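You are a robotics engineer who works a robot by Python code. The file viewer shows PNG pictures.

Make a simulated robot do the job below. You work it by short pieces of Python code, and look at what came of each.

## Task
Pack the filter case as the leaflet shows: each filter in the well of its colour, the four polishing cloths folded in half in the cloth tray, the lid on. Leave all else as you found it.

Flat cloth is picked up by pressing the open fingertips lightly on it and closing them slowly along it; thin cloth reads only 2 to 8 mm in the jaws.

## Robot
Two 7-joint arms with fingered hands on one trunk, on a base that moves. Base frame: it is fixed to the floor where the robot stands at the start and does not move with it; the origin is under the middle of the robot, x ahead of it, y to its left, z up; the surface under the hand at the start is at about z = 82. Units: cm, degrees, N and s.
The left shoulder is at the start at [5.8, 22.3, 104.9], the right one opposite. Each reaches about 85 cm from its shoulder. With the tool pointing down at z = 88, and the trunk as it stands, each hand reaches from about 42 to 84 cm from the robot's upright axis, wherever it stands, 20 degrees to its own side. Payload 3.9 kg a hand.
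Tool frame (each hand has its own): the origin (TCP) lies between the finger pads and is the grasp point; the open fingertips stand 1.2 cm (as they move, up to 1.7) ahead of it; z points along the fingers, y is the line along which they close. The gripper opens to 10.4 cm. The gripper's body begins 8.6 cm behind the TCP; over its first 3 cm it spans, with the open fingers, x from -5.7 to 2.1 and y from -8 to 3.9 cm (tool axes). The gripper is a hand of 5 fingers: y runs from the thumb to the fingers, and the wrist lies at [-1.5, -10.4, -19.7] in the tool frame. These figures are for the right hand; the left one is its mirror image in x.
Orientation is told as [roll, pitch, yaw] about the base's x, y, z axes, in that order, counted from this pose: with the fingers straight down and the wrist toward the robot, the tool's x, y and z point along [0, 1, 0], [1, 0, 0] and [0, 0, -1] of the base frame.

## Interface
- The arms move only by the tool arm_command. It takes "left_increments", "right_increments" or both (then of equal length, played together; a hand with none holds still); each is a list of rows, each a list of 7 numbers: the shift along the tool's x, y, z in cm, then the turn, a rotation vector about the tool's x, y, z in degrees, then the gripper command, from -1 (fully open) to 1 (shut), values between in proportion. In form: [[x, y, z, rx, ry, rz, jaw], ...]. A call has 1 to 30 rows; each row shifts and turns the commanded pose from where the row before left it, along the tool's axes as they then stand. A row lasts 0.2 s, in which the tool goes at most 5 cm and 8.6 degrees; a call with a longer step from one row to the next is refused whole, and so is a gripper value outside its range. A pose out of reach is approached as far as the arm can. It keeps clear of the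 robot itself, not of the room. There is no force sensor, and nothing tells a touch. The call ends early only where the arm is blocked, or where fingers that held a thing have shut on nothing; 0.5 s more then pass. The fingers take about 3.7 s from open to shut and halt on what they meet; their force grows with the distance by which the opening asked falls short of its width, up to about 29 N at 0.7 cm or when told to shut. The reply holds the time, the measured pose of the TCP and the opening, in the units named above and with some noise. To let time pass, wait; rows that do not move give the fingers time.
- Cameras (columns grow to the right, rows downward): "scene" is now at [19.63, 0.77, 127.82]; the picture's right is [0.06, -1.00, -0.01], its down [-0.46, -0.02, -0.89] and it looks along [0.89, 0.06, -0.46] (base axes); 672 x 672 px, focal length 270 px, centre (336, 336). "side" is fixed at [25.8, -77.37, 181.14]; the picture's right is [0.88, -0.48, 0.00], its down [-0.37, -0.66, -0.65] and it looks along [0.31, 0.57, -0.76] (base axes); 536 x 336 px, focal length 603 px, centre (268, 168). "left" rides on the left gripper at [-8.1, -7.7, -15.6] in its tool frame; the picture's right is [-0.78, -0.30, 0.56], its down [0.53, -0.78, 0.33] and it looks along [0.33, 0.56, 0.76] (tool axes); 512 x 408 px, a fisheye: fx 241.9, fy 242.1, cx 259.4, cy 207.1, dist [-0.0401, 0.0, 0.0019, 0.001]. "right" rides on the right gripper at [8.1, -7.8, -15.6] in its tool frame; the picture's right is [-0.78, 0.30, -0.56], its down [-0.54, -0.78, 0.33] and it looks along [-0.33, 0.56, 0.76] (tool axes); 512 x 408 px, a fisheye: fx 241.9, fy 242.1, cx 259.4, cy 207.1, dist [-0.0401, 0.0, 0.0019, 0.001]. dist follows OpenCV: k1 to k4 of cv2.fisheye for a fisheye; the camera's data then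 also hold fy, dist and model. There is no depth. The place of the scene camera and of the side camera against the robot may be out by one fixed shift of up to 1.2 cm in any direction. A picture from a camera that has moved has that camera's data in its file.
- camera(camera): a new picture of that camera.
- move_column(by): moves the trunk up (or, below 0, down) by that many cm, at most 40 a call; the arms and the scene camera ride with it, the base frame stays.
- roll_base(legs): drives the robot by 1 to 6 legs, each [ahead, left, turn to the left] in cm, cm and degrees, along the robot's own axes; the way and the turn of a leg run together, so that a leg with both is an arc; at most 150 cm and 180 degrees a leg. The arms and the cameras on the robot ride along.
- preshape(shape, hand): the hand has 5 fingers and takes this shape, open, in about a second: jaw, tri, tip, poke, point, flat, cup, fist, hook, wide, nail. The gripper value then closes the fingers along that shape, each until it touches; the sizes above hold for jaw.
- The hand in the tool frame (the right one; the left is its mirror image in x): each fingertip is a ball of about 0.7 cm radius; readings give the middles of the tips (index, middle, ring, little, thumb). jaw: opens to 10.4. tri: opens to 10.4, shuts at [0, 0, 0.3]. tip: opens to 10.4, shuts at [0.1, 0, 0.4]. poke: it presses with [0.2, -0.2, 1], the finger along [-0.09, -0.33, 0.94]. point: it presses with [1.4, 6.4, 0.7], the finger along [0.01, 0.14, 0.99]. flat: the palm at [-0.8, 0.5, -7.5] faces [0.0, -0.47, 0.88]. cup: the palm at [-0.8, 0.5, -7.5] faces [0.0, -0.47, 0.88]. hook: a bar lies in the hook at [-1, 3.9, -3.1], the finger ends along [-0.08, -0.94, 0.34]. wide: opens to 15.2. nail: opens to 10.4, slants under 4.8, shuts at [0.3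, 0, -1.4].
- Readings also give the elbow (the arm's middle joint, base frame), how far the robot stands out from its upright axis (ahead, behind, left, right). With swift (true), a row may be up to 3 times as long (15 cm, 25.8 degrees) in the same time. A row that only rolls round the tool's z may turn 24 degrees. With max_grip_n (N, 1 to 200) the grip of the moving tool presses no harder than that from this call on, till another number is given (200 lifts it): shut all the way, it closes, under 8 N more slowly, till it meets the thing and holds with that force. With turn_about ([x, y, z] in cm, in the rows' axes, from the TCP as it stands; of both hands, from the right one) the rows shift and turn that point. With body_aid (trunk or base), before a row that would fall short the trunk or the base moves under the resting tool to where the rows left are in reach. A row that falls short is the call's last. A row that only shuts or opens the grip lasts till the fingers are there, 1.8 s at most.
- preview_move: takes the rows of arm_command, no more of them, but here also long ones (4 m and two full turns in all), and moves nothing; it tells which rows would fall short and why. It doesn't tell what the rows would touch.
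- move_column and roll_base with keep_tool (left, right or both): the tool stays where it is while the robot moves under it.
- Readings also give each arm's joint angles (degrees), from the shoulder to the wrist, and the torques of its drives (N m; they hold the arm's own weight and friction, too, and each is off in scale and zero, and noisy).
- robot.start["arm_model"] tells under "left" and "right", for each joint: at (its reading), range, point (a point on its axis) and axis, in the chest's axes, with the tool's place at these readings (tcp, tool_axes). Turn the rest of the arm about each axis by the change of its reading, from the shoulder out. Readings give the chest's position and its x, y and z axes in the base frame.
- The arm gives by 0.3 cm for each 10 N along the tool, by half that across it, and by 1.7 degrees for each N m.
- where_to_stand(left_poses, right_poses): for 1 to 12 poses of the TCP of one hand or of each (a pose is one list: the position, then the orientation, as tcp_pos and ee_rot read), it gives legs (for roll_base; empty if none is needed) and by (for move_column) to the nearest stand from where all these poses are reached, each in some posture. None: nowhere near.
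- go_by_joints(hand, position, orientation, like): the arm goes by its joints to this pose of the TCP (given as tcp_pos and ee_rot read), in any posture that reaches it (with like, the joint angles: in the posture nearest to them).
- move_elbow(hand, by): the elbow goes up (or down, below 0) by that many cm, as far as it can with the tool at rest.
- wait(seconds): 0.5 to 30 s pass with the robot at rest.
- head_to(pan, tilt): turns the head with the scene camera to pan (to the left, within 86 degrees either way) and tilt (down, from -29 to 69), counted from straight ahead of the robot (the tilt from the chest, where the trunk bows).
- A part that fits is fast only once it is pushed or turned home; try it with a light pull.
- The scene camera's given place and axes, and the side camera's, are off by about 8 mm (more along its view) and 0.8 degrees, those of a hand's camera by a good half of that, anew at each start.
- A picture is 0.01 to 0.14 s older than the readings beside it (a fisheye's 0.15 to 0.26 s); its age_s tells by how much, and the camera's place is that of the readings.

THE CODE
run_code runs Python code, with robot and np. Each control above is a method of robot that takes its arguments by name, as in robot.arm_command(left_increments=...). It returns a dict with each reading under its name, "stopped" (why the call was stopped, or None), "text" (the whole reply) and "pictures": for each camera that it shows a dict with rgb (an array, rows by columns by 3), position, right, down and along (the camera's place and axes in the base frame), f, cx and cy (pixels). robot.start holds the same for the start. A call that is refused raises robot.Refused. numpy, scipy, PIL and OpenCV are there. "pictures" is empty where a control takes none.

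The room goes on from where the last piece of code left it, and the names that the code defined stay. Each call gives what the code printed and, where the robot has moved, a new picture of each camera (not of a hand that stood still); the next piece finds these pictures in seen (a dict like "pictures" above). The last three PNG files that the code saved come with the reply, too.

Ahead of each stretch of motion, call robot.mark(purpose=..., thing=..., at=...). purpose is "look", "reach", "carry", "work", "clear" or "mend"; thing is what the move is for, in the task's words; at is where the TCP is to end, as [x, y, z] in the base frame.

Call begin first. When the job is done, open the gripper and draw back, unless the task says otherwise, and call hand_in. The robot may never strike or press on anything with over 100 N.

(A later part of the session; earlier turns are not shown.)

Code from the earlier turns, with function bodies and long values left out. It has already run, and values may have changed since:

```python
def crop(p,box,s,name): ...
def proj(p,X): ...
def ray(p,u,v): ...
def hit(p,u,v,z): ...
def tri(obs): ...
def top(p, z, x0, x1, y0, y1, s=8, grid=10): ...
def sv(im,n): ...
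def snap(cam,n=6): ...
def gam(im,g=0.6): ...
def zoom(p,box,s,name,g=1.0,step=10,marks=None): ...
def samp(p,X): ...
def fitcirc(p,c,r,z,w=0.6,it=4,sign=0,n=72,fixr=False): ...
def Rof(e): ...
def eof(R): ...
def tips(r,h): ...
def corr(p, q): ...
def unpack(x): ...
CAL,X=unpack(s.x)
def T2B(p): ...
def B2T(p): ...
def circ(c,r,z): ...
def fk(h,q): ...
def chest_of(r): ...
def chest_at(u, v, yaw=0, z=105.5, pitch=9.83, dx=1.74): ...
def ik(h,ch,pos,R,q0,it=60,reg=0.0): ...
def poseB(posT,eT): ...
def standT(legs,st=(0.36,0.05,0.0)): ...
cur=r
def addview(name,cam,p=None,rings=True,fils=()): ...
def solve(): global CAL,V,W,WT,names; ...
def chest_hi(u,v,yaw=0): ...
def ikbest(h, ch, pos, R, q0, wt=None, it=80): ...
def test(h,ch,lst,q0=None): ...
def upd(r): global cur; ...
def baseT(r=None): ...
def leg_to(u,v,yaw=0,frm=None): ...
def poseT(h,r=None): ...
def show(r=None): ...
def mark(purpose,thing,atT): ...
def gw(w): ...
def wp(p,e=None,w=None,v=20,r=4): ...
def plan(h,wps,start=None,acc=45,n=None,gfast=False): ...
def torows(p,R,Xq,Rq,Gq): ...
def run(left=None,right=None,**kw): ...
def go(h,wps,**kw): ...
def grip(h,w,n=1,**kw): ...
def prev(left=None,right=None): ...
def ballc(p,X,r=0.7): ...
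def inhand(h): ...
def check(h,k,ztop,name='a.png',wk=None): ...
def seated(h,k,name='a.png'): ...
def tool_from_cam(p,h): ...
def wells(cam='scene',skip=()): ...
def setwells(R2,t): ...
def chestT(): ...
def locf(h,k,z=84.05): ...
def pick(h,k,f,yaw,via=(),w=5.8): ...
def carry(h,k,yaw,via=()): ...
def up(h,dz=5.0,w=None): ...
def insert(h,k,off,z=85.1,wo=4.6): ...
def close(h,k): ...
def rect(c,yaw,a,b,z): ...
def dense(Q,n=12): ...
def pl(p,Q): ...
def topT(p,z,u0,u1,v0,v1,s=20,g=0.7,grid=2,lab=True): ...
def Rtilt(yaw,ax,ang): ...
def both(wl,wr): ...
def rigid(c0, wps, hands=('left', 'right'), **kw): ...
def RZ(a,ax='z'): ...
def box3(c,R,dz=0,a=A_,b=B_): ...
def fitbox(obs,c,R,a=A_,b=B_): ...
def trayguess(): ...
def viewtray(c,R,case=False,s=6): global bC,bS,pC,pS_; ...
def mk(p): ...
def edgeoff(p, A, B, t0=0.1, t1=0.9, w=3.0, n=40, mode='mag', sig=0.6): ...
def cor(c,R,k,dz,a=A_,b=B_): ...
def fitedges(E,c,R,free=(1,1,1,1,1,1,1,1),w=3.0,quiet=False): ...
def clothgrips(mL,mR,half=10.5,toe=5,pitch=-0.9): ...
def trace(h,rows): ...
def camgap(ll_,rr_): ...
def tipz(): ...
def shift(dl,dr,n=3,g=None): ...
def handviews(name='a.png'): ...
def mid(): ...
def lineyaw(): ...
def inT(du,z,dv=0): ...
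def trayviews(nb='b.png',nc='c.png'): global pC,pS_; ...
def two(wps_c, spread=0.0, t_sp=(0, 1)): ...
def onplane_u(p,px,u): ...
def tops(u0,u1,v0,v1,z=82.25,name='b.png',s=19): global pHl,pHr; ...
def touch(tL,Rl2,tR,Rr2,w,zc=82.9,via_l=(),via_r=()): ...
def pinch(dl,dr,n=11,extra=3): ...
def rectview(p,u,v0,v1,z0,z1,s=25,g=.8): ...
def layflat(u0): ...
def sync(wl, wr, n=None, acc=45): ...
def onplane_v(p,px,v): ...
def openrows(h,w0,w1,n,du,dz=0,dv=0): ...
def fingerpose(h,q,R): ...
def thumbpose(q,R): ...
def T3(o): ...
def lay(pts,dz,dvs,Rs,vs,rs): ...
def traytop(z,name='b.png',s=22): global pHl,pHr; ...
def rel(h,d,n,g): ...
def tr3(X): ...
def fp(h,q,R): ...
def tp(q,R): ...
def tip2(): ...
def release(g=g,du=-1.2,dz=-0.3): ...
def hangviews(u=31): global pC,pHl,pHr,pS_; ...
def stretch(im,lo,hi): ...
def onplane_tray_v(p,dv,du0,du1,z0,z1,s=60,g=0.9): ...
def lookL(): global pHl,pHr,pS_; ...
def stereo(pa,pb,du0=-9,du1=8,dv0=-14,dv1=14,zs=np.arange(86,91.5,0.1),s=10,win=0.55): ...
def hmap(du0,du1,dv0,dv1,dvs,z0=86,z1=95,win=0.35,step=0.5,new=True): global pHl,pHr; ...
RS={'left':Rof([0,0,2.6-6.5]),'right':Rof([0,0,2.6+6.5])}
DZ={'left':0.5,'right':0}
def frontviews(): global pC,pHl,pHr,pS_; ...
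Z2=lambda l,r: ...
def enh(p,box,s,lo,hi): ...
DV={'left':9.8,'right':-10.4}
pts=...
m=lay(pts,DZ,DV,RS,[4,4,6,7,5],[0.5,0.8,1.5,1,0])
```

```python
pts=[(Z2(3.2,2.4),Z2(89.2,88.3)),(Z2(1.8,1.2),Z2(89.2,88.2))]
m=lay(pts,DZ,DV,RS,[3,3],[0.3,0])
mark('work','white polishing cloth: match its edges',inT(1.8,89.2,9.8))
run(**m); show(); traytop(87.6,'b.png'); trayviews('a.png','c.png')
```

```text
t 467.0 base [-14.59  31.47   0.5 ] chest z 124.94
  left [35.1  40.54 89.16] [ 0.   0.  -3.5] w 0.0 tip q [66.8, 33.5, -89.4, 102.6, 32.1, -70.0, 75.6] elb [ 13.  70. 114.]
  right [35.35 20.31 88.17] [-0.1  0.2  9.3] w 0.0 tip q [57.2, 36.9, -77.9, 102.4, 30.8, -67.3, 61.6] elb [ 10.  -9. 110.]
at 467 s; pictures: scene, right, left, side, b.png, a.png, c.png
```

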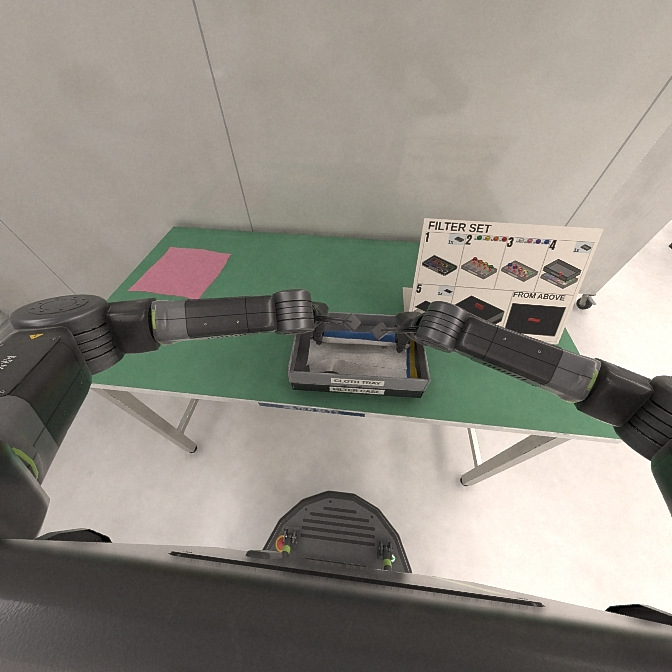

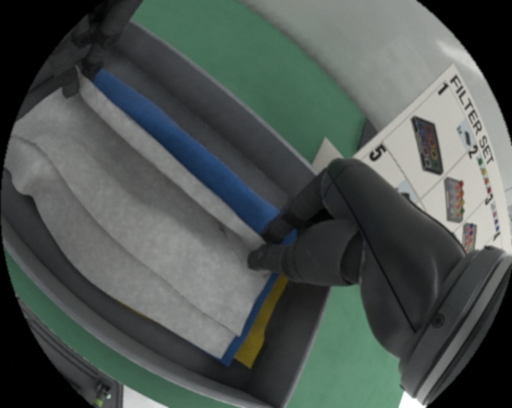

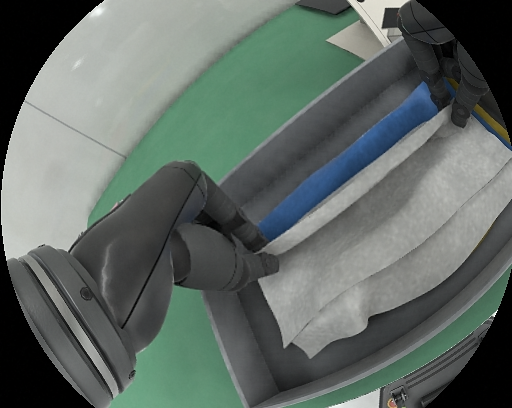

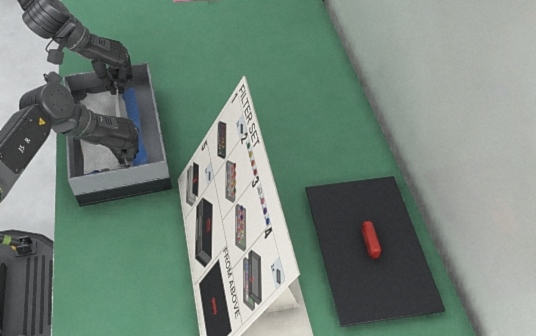

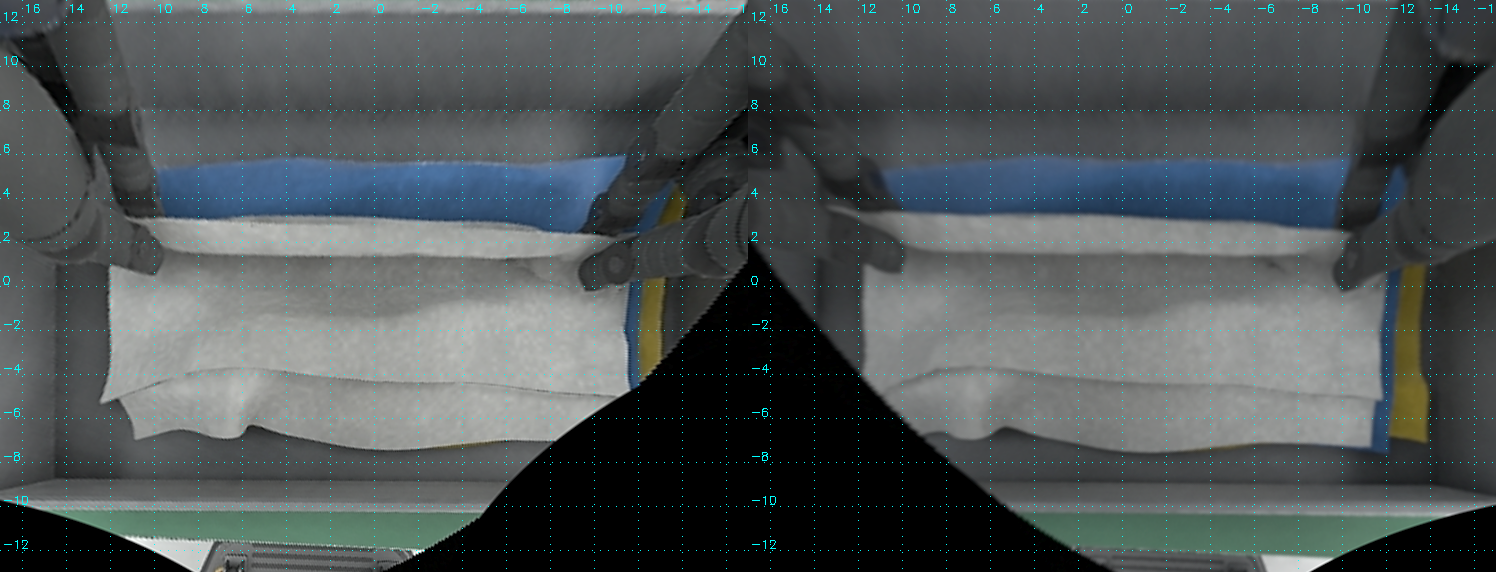

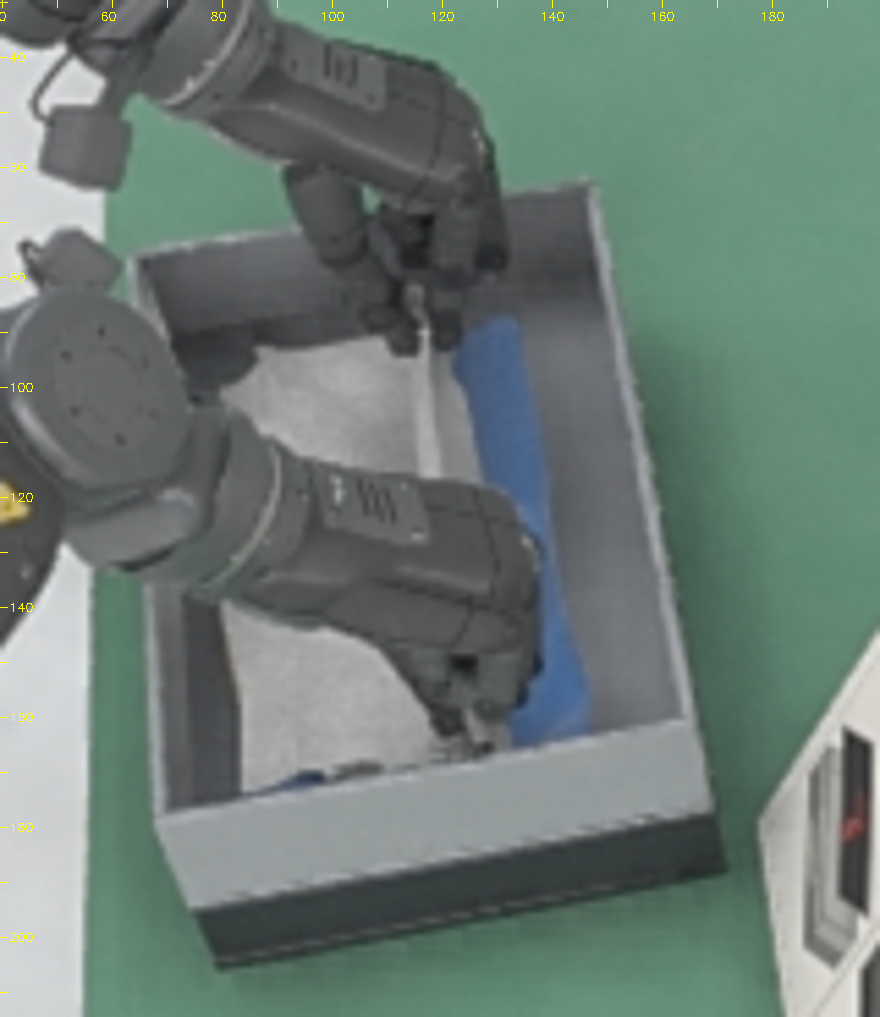

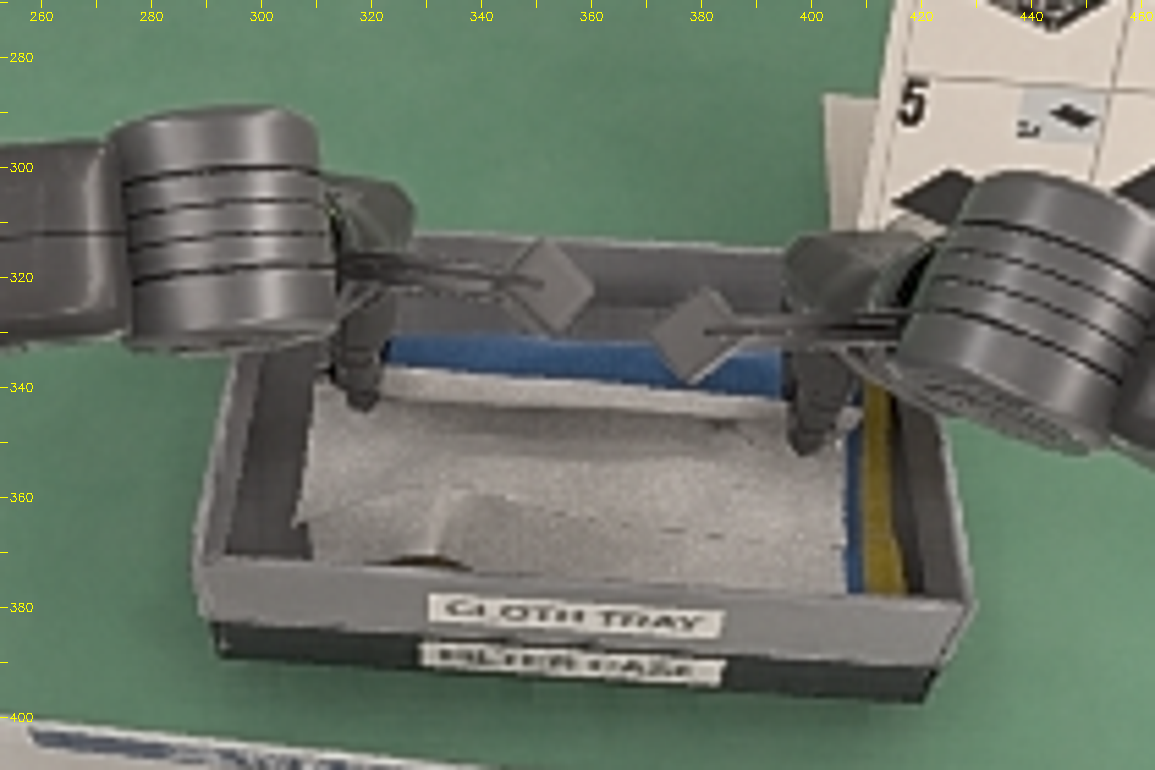

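```python
m=lay([(Z2(2.0,1.4),Z2(89.7,88.9)),(Z2(3.0,2.4),Z2(89.7,88.9))],DZ,DV,RS,[4,4],[0.3,0])
g_=gw(2.4)
for h in m: m[h]=m[h]+rel(h,[0.9,0,0],5,g_)+rel(h,[0.9,0,0.5],2,g_)+rel(h,[0.5,0,1.3],2,g_)+rel(h,[-0.3,0,2.0],1,g_)+rel(h,[-0.6,0,2.0],1,g_)+rel(h,[-0.3,0,0.8],1,g_)
mark('clear','white polishing cloth',inT(4.1,96.3,9.8))
run(**m,max_grip_n=15); show(); traytop(87.6,'b.png'); trayviews('a.png','c.png')
```

```text
t 470.5 base [-14.59  31.47   0.5 ] chest z 124.9
  left [37.33 40.61 96.3 ] [ 0.  0. -4.] w 2.41 tip q [74.4, 33.7, -85.5, 102.9, 41.7, -73.9, 70.0] elb [ 14.  70. 117.]
  right [37.67 20.33 95.44] [ 0.3 -0.3  8.8] w 2.43 tip q [64.8, 36.8, -74.4, 103.2, 39.4, -72.7, 58.1] elb [ 12.  -9. 114.]
at 471 s; pictures: scene, right, left, side, b.png, a.png, c.png
```

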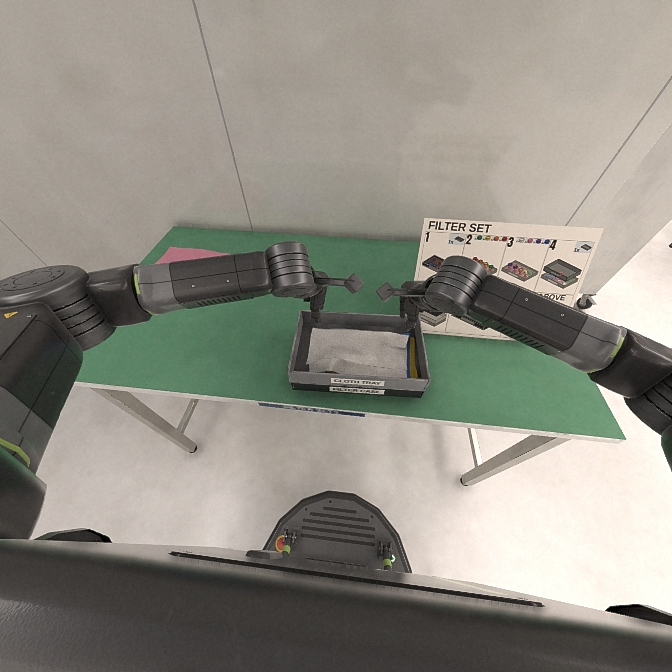

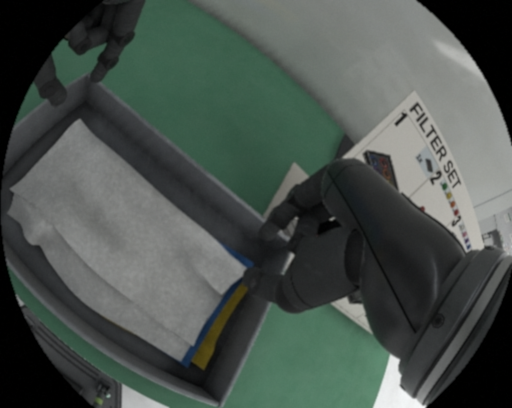

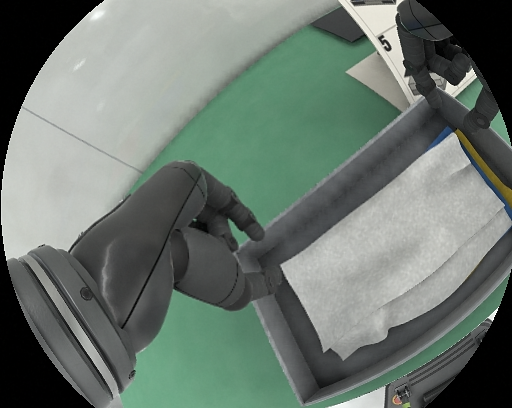

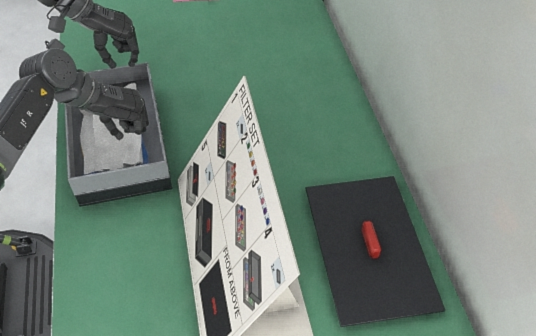

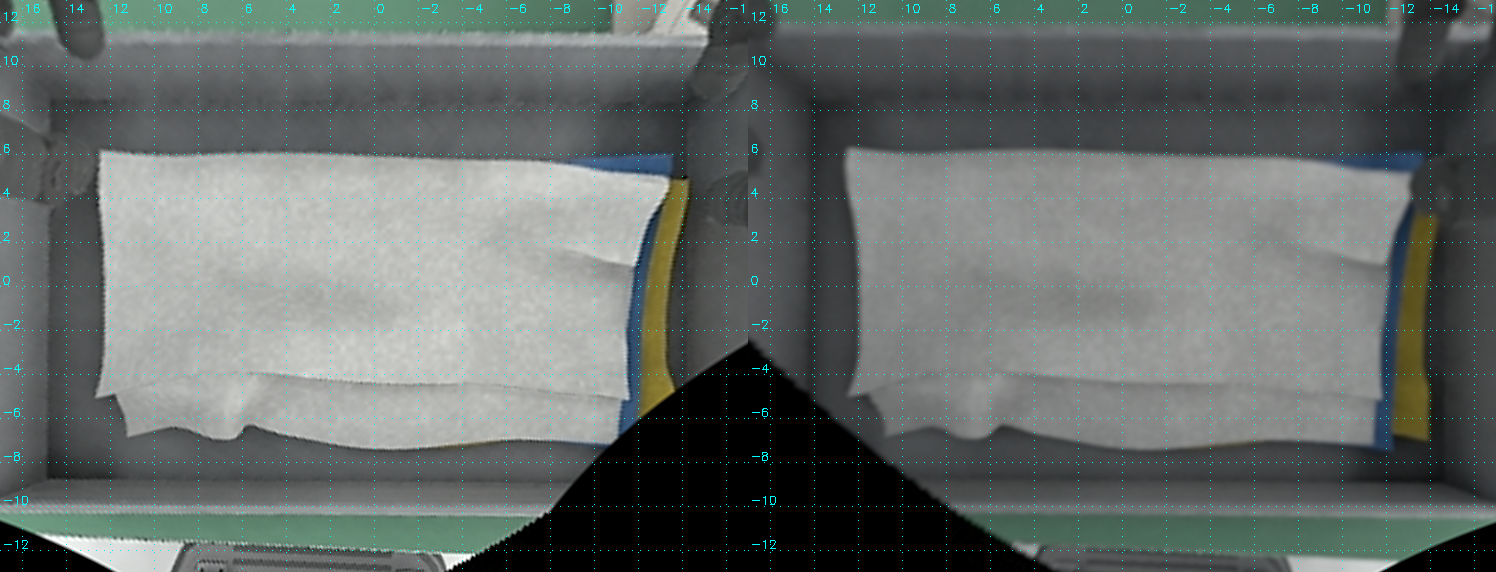

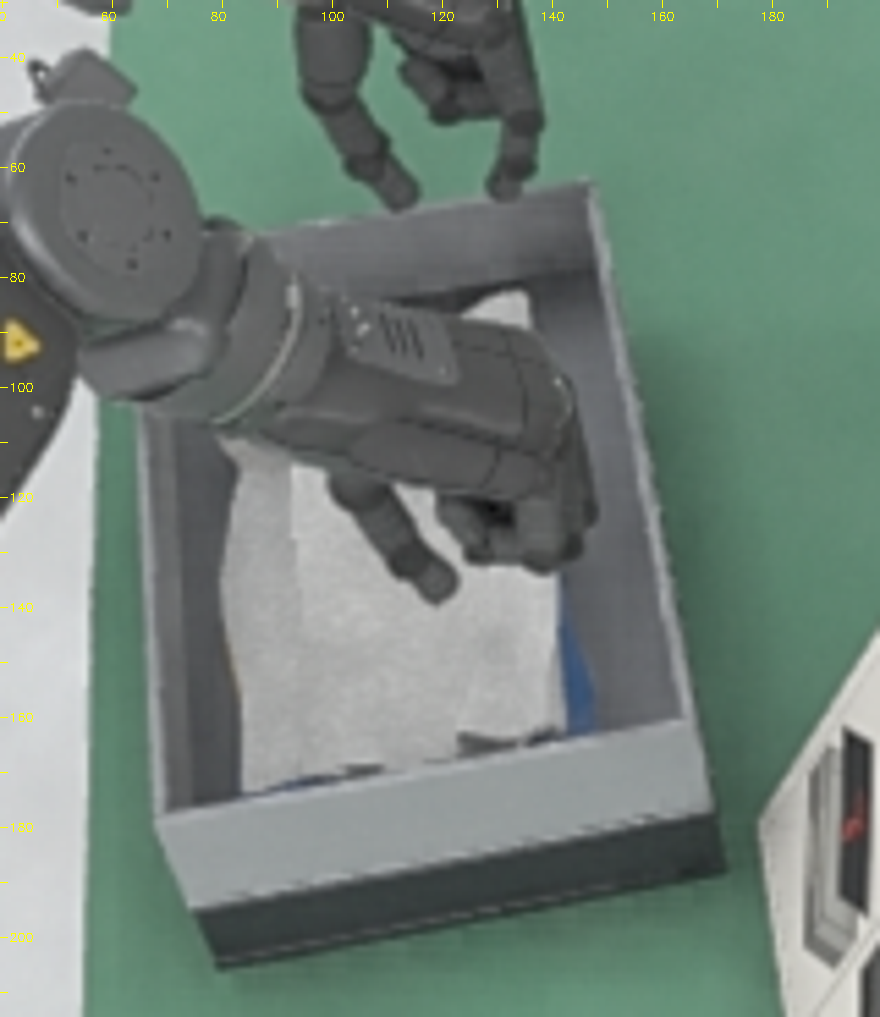

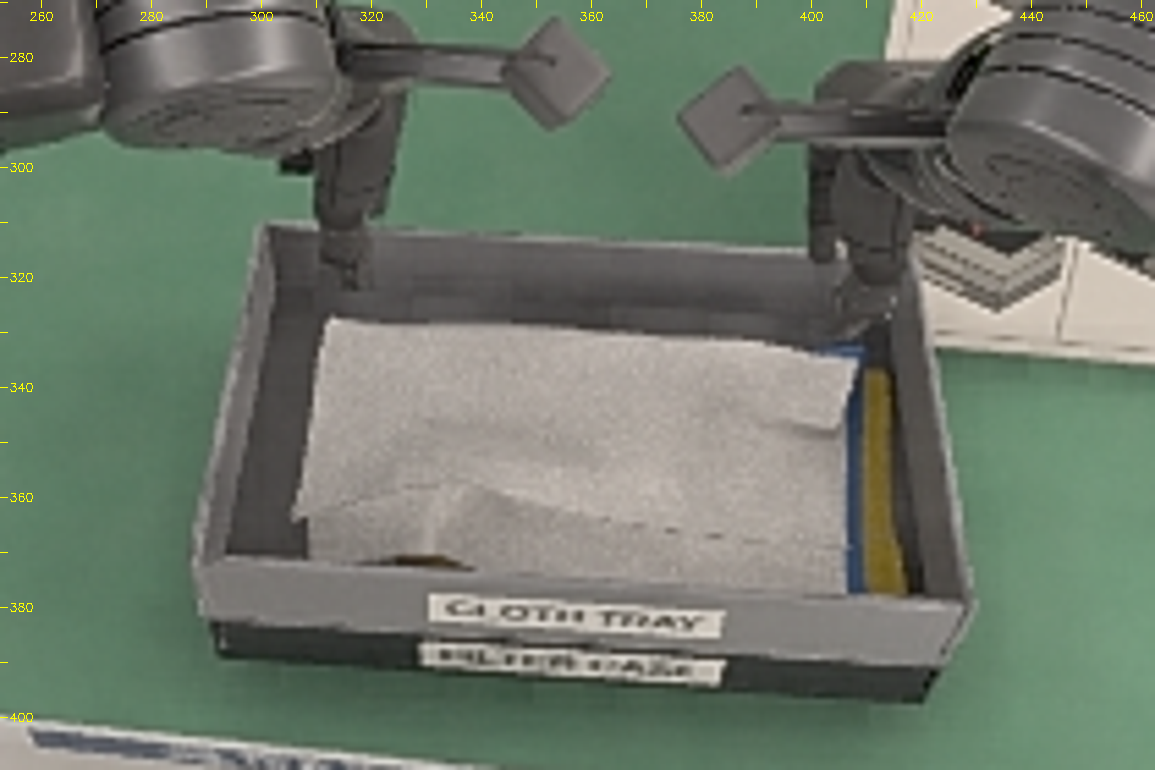

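```python
sv(hmap(-8,7,-13,14,(12,11,10,8,6,4,2,0,-2,-4,-6,-8,-10,-11),z1=90.5,z0=85.8,win=0.5,step=1.0),'a.png')
pC=corr(snap('scene',6),CAL['scene']); sv(topT(pC,82.2,46,84,74,112,s=20,g=0.8,grid=2),'b.png')
```

```text
12.0   11.0   10.0    8.0    6.0    4.0    2.0    0.0   -2.0   -4.0   -6.0   -8.0  -10.0  -11.0 
  6.0  88.0   88.0   88.1   88.8   88.7   89.2   89.4   89.2   89.2   89.4   88.9   89.2     .      .  
  5.0  87.8   87.5   89.4   89.7   89.7   90.3   90.5   90.5   90.4   90.4   89.9   89.8   87.2     .  
  4.0  87.2   87.1   87.4   90.5   90.5     .      .    90.5   90.5   90.5   90.5   90.5   90.0   89.0 
  3.0  86.8   86.9   86.9     .    87.4     .      .      .      .      .      .      .    86.9     .  
  2.0  86.7   86.8   86.9   86.7     .    86.8   86.6     .    86.3   86.1   86.2     .    86.9   86.7 
  1.0  86.6   86.8     .      .    86.8     .    86.4     .    86.3   86.1   86.1     .    86.0   86.3 
  0.0  86.6   86.9   87.0     .      .      .    86.7   86.4   86.4   86.2   86.1   86.0   86.0   86.2 
 -1.0  86.6   86.9   87.1     .      .      .      .      .    86.7   86.3   86.1   86.0   86.1   86.3 
 -2.0  86.6   86.9   87.1   87.7   88.2     .      .      .    87.0   86.4   86.1   86.1   86.2   86.3 
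 -3.0  86.7   87.0     .    88.0   88.4   88.3   87.9   87.5   87.0   86.4   86.1   86.1   86.1   86.5 
 -4.0  86.9     .      .      .    88.4   88.0   87.9   87.5   87.0   86.4   86.2   86.2   86.3   86.6 
 -5.0  86.7     .      .      .    88.3   86.7   86.5   86.4   86.4   86.4   86.3   86.3   86.4   86.7 
 -6.0  86.0   86.2   86.7   87.4   87.3   86.6   86.4   86.3   86.3   86.3   86.2   86.4   86.4   86.1 
 -7.0    .    86.1   86.6   86.7   87.1   86.1   86.1   86.2   86.3   86.2   85.9   86.2   85.8   85.8 
at 471 s; pictures: a.png, b.png
```

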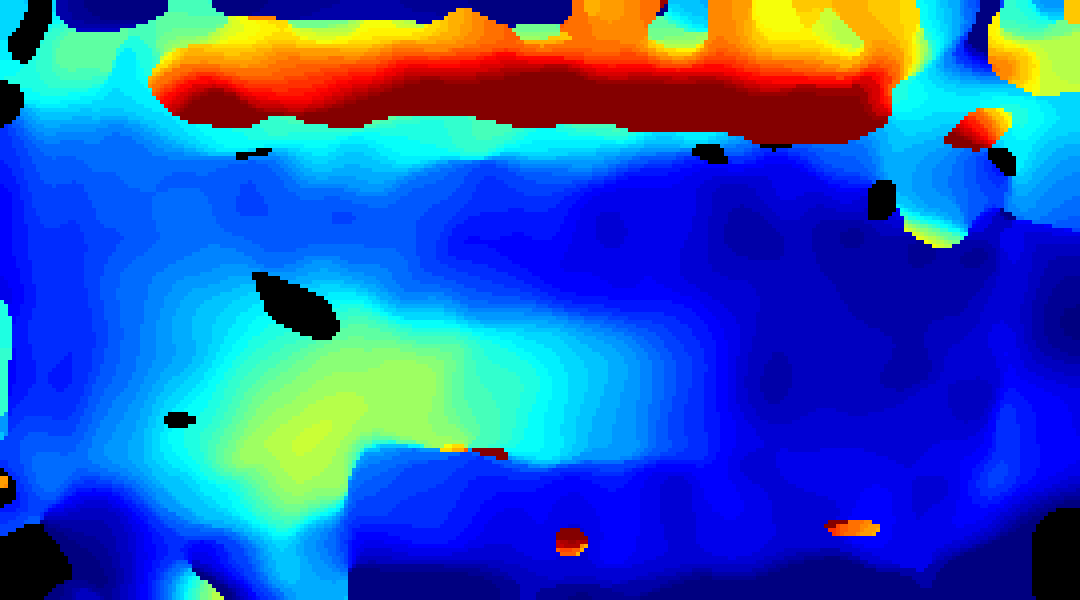

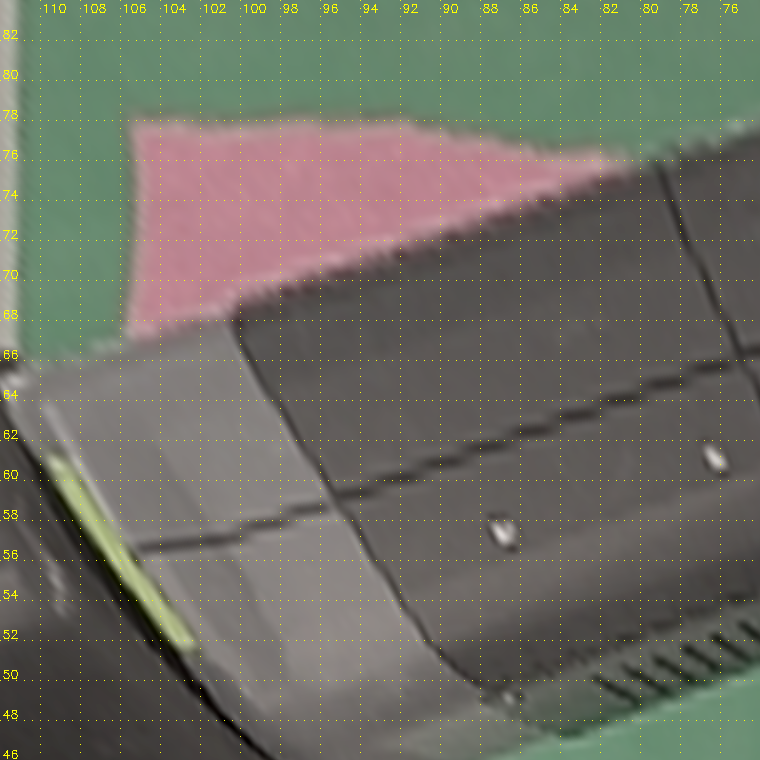

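```python
print([ (k,cur[k]) for k in cur if 'out' in k or 'stand' in k])
for px in [(195,452),(191,398),(465,485)]:
    print(px,B2T(hit(pC,*px,0.0)).round(1))
zoom(pC,(60,360,330,560),4,'a.png',0.8)
print(leg_to(-6,93,0))
```

```text
[("left joints allow a turn about the tool's z of", [170.0, -140.0]), ("right joints allow a turn about the tool's z of", [140.0, -190.0]), ('stands out', [56.0, 32.0, 45.0, 48.0])]
(195, 452) [ 24.2 105.9   0. ]
(191, 398) [ 52.  120.6   0. ]
(465, 485) [ 23.9 -26.3   0. ]
[8.86, 61.49, -0.5]
at 471 s; pictures: a.png
```

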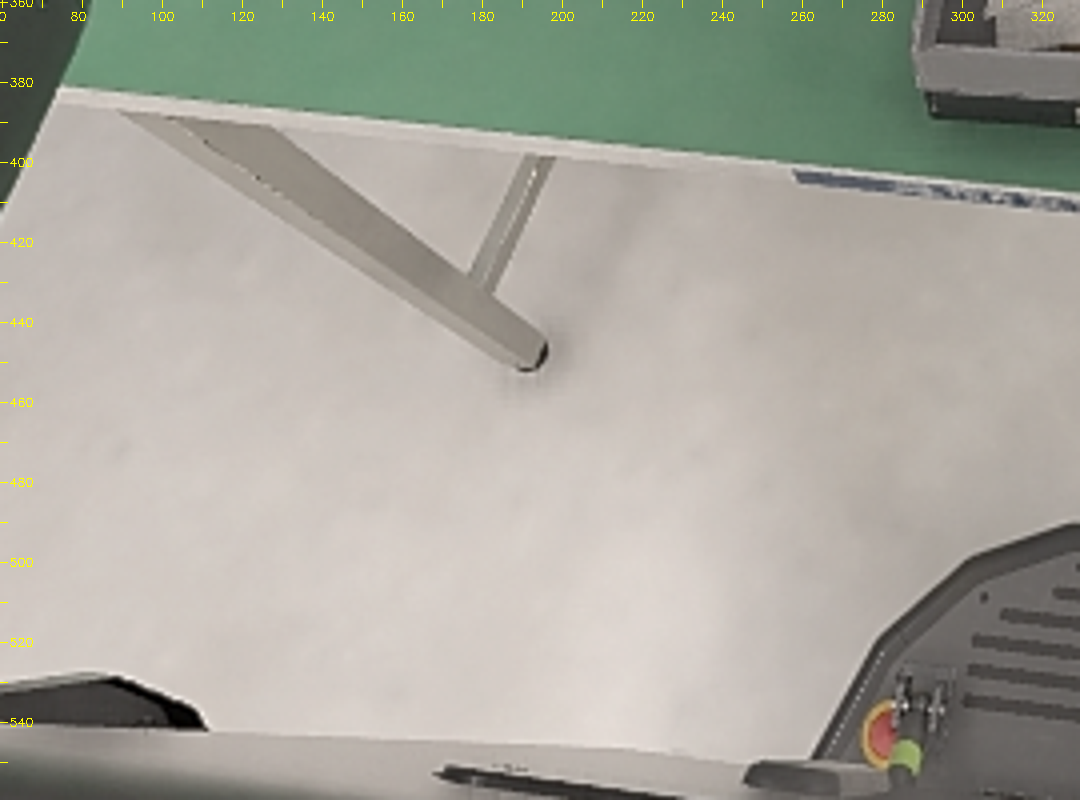

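```python
mark('reach','pink polishing cloth',[45.5,101.5,96.3])
upd(robot.roll_base(legs=[leg_to(-6.3,92,0)])); show()
pC=corr(snap('scene',6),CAL['scene']); sv(topT(pC,82.2,46,84,74,112,s=20,g=0.8,grid=2),'a.png')
tops(46,82,76,112,z=82.15,s=20)
```

```text
t 474.2 base [-5.81 91.6  -0.7 ] chest z 124.9
  left [46.1  99.73 96.35] [ 0.1  0.  -5. ] w 2.41 tip q [74.4, 33.6, -85.5, 102.9, 41.7, -73.9, 70.0] elb [ 23. 130. 117.]
  right [46.08 79.48 95.42] [ 0.4 -0.2  7.9] w 2.43 tip q [64.7, 36.9, -74.4, 103.3, 39.4, -72.7, 58.1] elb [ 20.  51. 114.]
at 474 s; pictures: scene, right, left, side, a.png, b.png
```

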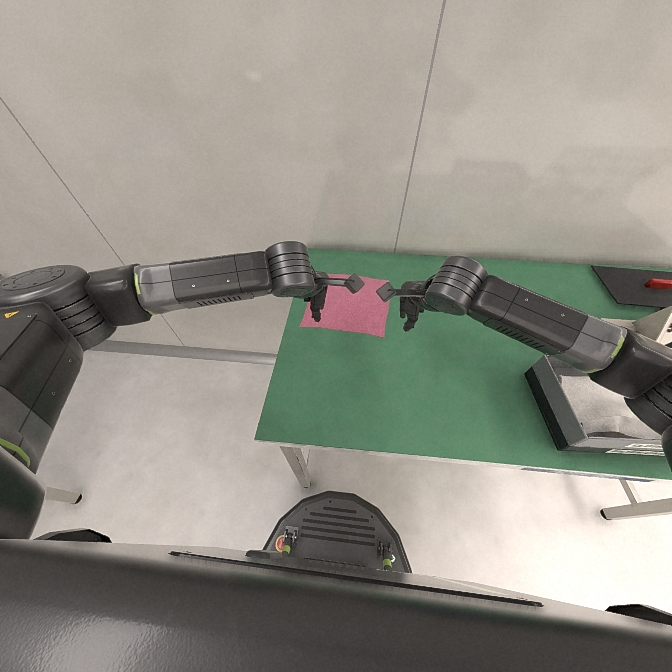

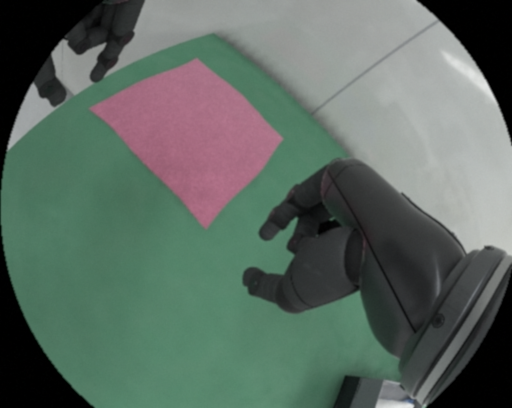

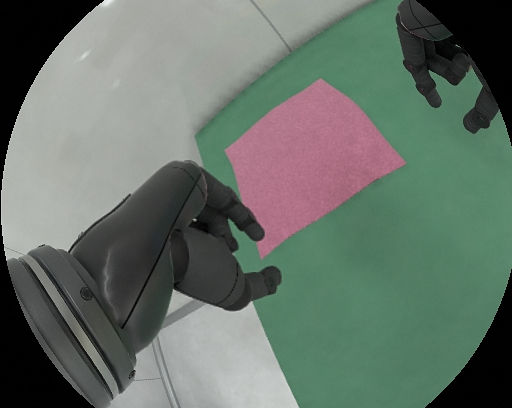

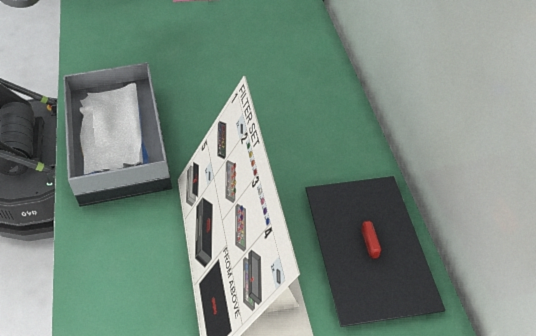

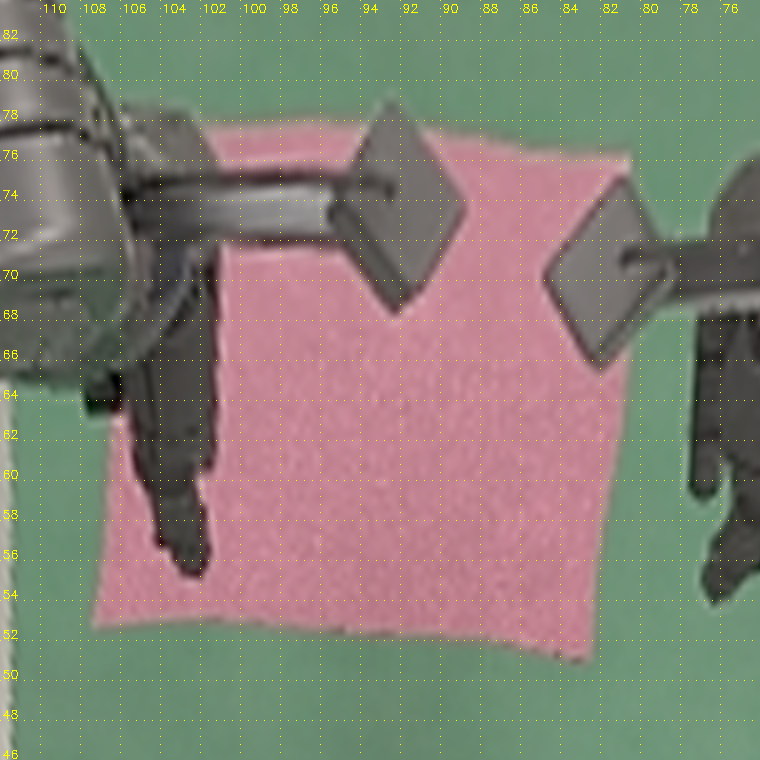

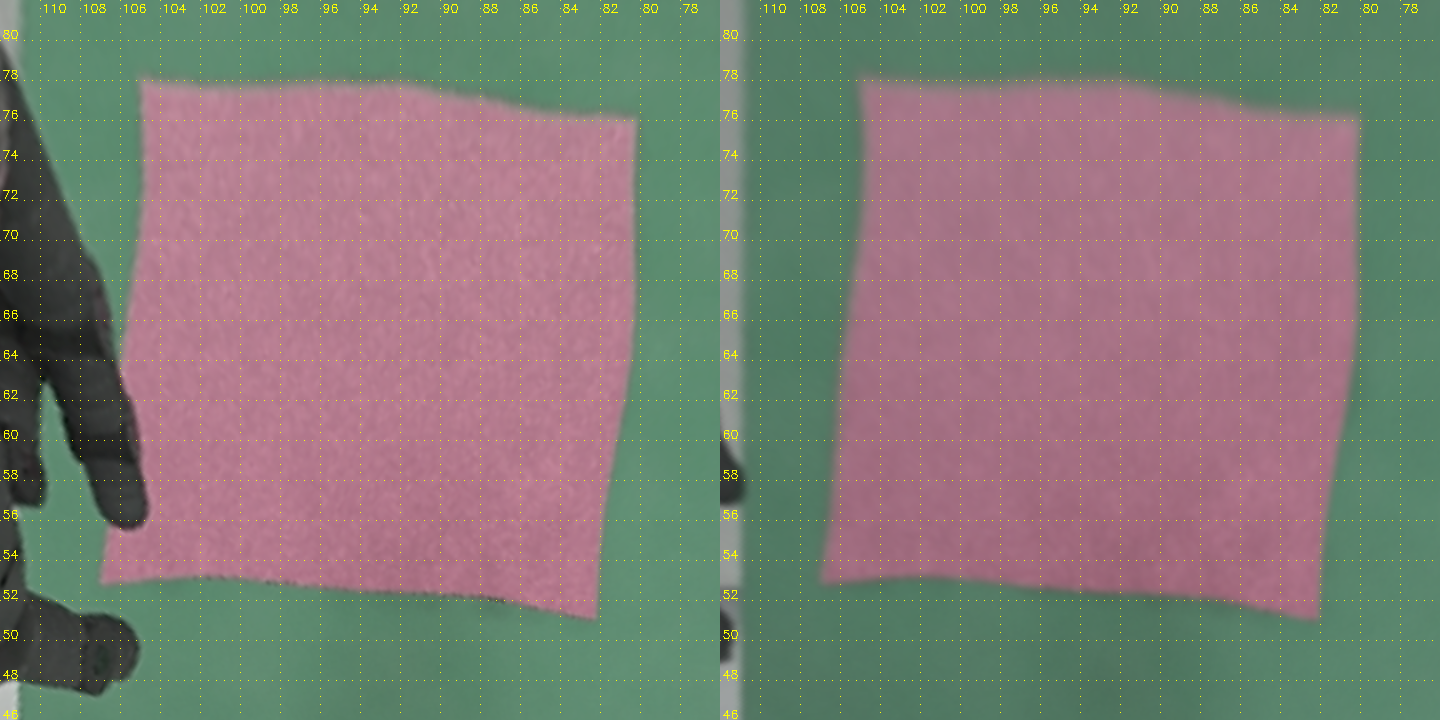

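```python
PL=np.array([55.7,105.1,83.07]); PR=np.array([54.0,83.5,83.07]); RPl=Rof([0,0,-9]); RPr=Rof([0,0,1])
m=sync([wp(PL+[-0.5,0,6],RPl,w=4.0,v=18,r=3),wp(PL+[0,0,1.6],RPl,w=4.0,v=8)],[wp(PR+[-0.5,0,6],RPr,w=4.0,v=18,r=3),wp(PR+[0,0,1.6],RPr,w=4.0,v=8)])
print(len(m['left']),camgap(m['left'],m['right'])); prev(**m)
mark('reach','pink polishing cloth',PL)
run(**m); show(); tipz()
tops(47,63,79,110,z=82.15,s=23)
```

```text
8 [5.6 5.8 6.  6.2 6.3 6.4 6.4 6.4]
every row is in reach
left fingertips at the last pose, as now bent (base frame): [[86.0, 83.2, 84.2], [84.4, 85.0, 89.3], [84.8, 86.6, 90.2], [85.2, 87.6, 90.8], [82.5, 84.9, 84.3]]
right fingertips at the last pose, as now bent (base frame): [[78.2, 63.4, 84.3], [75.8, 63.3, 89.4], [75.0, 61.7, 90.3], [74.6, 60.7, 90.9], [74.5, 64.5, 84.4]]
t 477.0 base [-5.8  91.62 -0.6 ] chest z 124.98
  left [ 55.7  105.22  84.68] [-0.1  0.1 -8.9] w 3.82 tip q [66.6, 28.1, -87.8, 69.8, 44.7, -46.7, 50.0] elb [ 23. 127. 113.]
  right [54.08 83.65 84.72] [0.  0.1 1. ] w 3.83 tip q [60.3, 18.5, -77.7, 70.1, 31.2, -60.0, 59.3] elb [ 23.  60. 110.]
   left tips [[58.39, 104.8, 84.31], [55.58, 106.19, 89.42], [52.95, 105.67, 84.36]] tq [18.08, 1.9, 5.7, 0.73, -0.41, 0.63, 0.11]
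   right tips [[56.71, 83.76, 84.31], [53.74, 82.85, 89.32], [51.31, 83.57, 84.47]] tq [16.48, -0.6, 5.65, 2.54, -0.47, 0.49, -0.11]
at 477 s; pictures: scene, right, left, side, b.png
```

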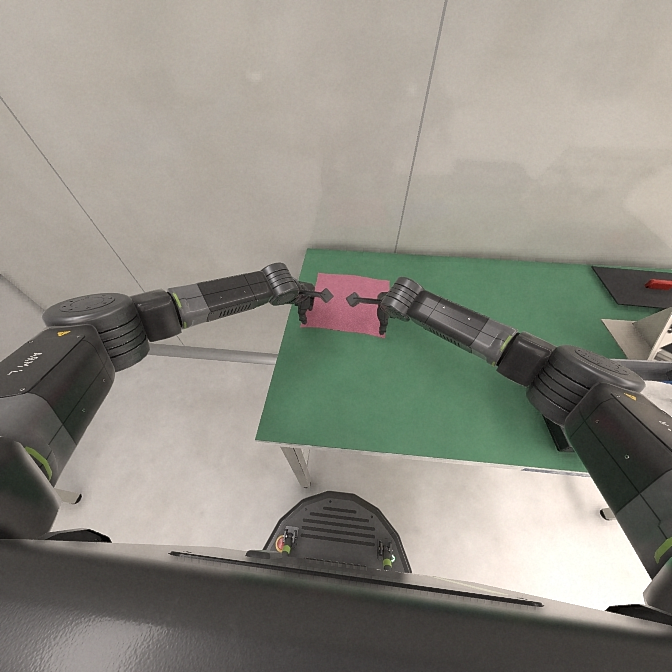

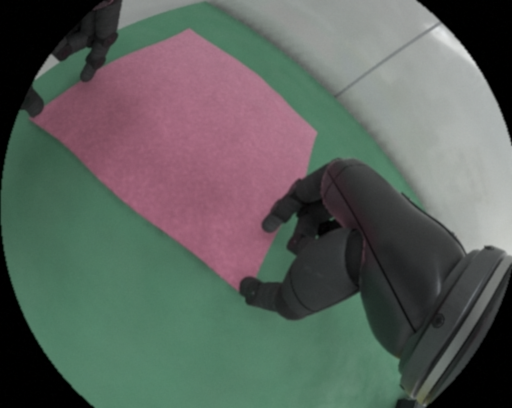

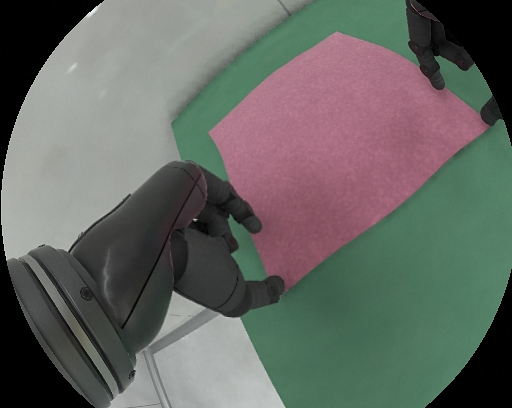

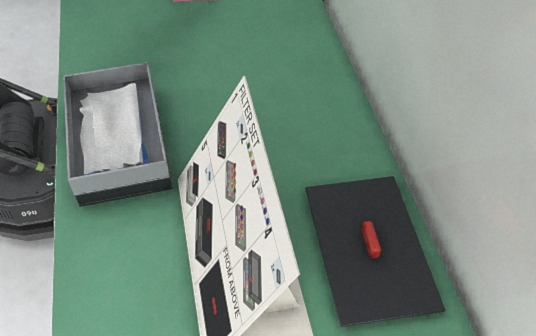

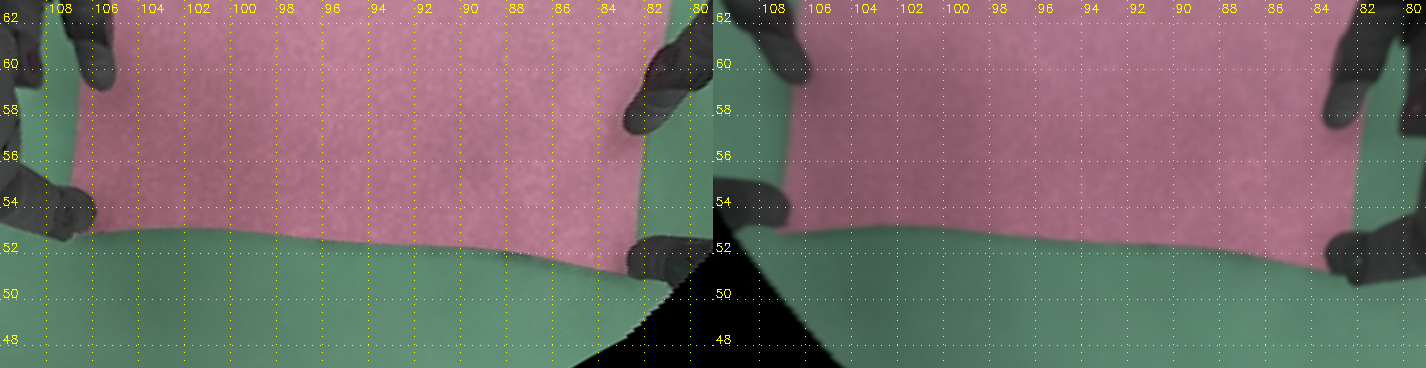

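```python
mark('reach','pink polishing cloth',PL)
run(**shift([0,-0.1,83.06-poseT('left')[0][2]],[0,0,83.06-poseT('right')[0][2]],4)); tipz()
run(left=[[0,0,0,0,0,0,1]]*2,right=[[0,0,0,0,0,0,1]]*2,max_grip_n=15); tip2()
handviews('a.png')
```

```text
left tips [[58.47, 104.8, 82.87], [55.64, 106.18, 87.98], [53.03, 105.66, 82.92]] tq [15.67, -0.14, 4.95, 0.27, -0.05, 0.67, 0.12]
   right tips [[56.74, 83.74, 82.88], [53.76, 82.82, 87.89], [51.34, 83.55, 83.04]] tq [13.91, -2.02, 4.24, 2.15, -0.13, 0.37, -0.11]
   left tips [[57.2, 104.72, 82.97], [55.66, 104.99, 83.16]] tool [[-0.07, 1.4, 0.24], [-0.05, -0.16, 0.05]] w 1.1 tq [15.85, 2.8, 4.26, -0.18, -0.17, 0.07, 0.03]
   right tips [[55.71, 83.72, 82.88], [54.26, 83.68, 83.06]] tool [[0.07, 1.58, 0.28], [0.05, 0.13, 0.1]] w 1.17 tq [14.63, -0.28, 4.09, 2.67, -0.17, 0.04, -0.09]
at 481 s; pictures: scene, right, left, side, a.png
```

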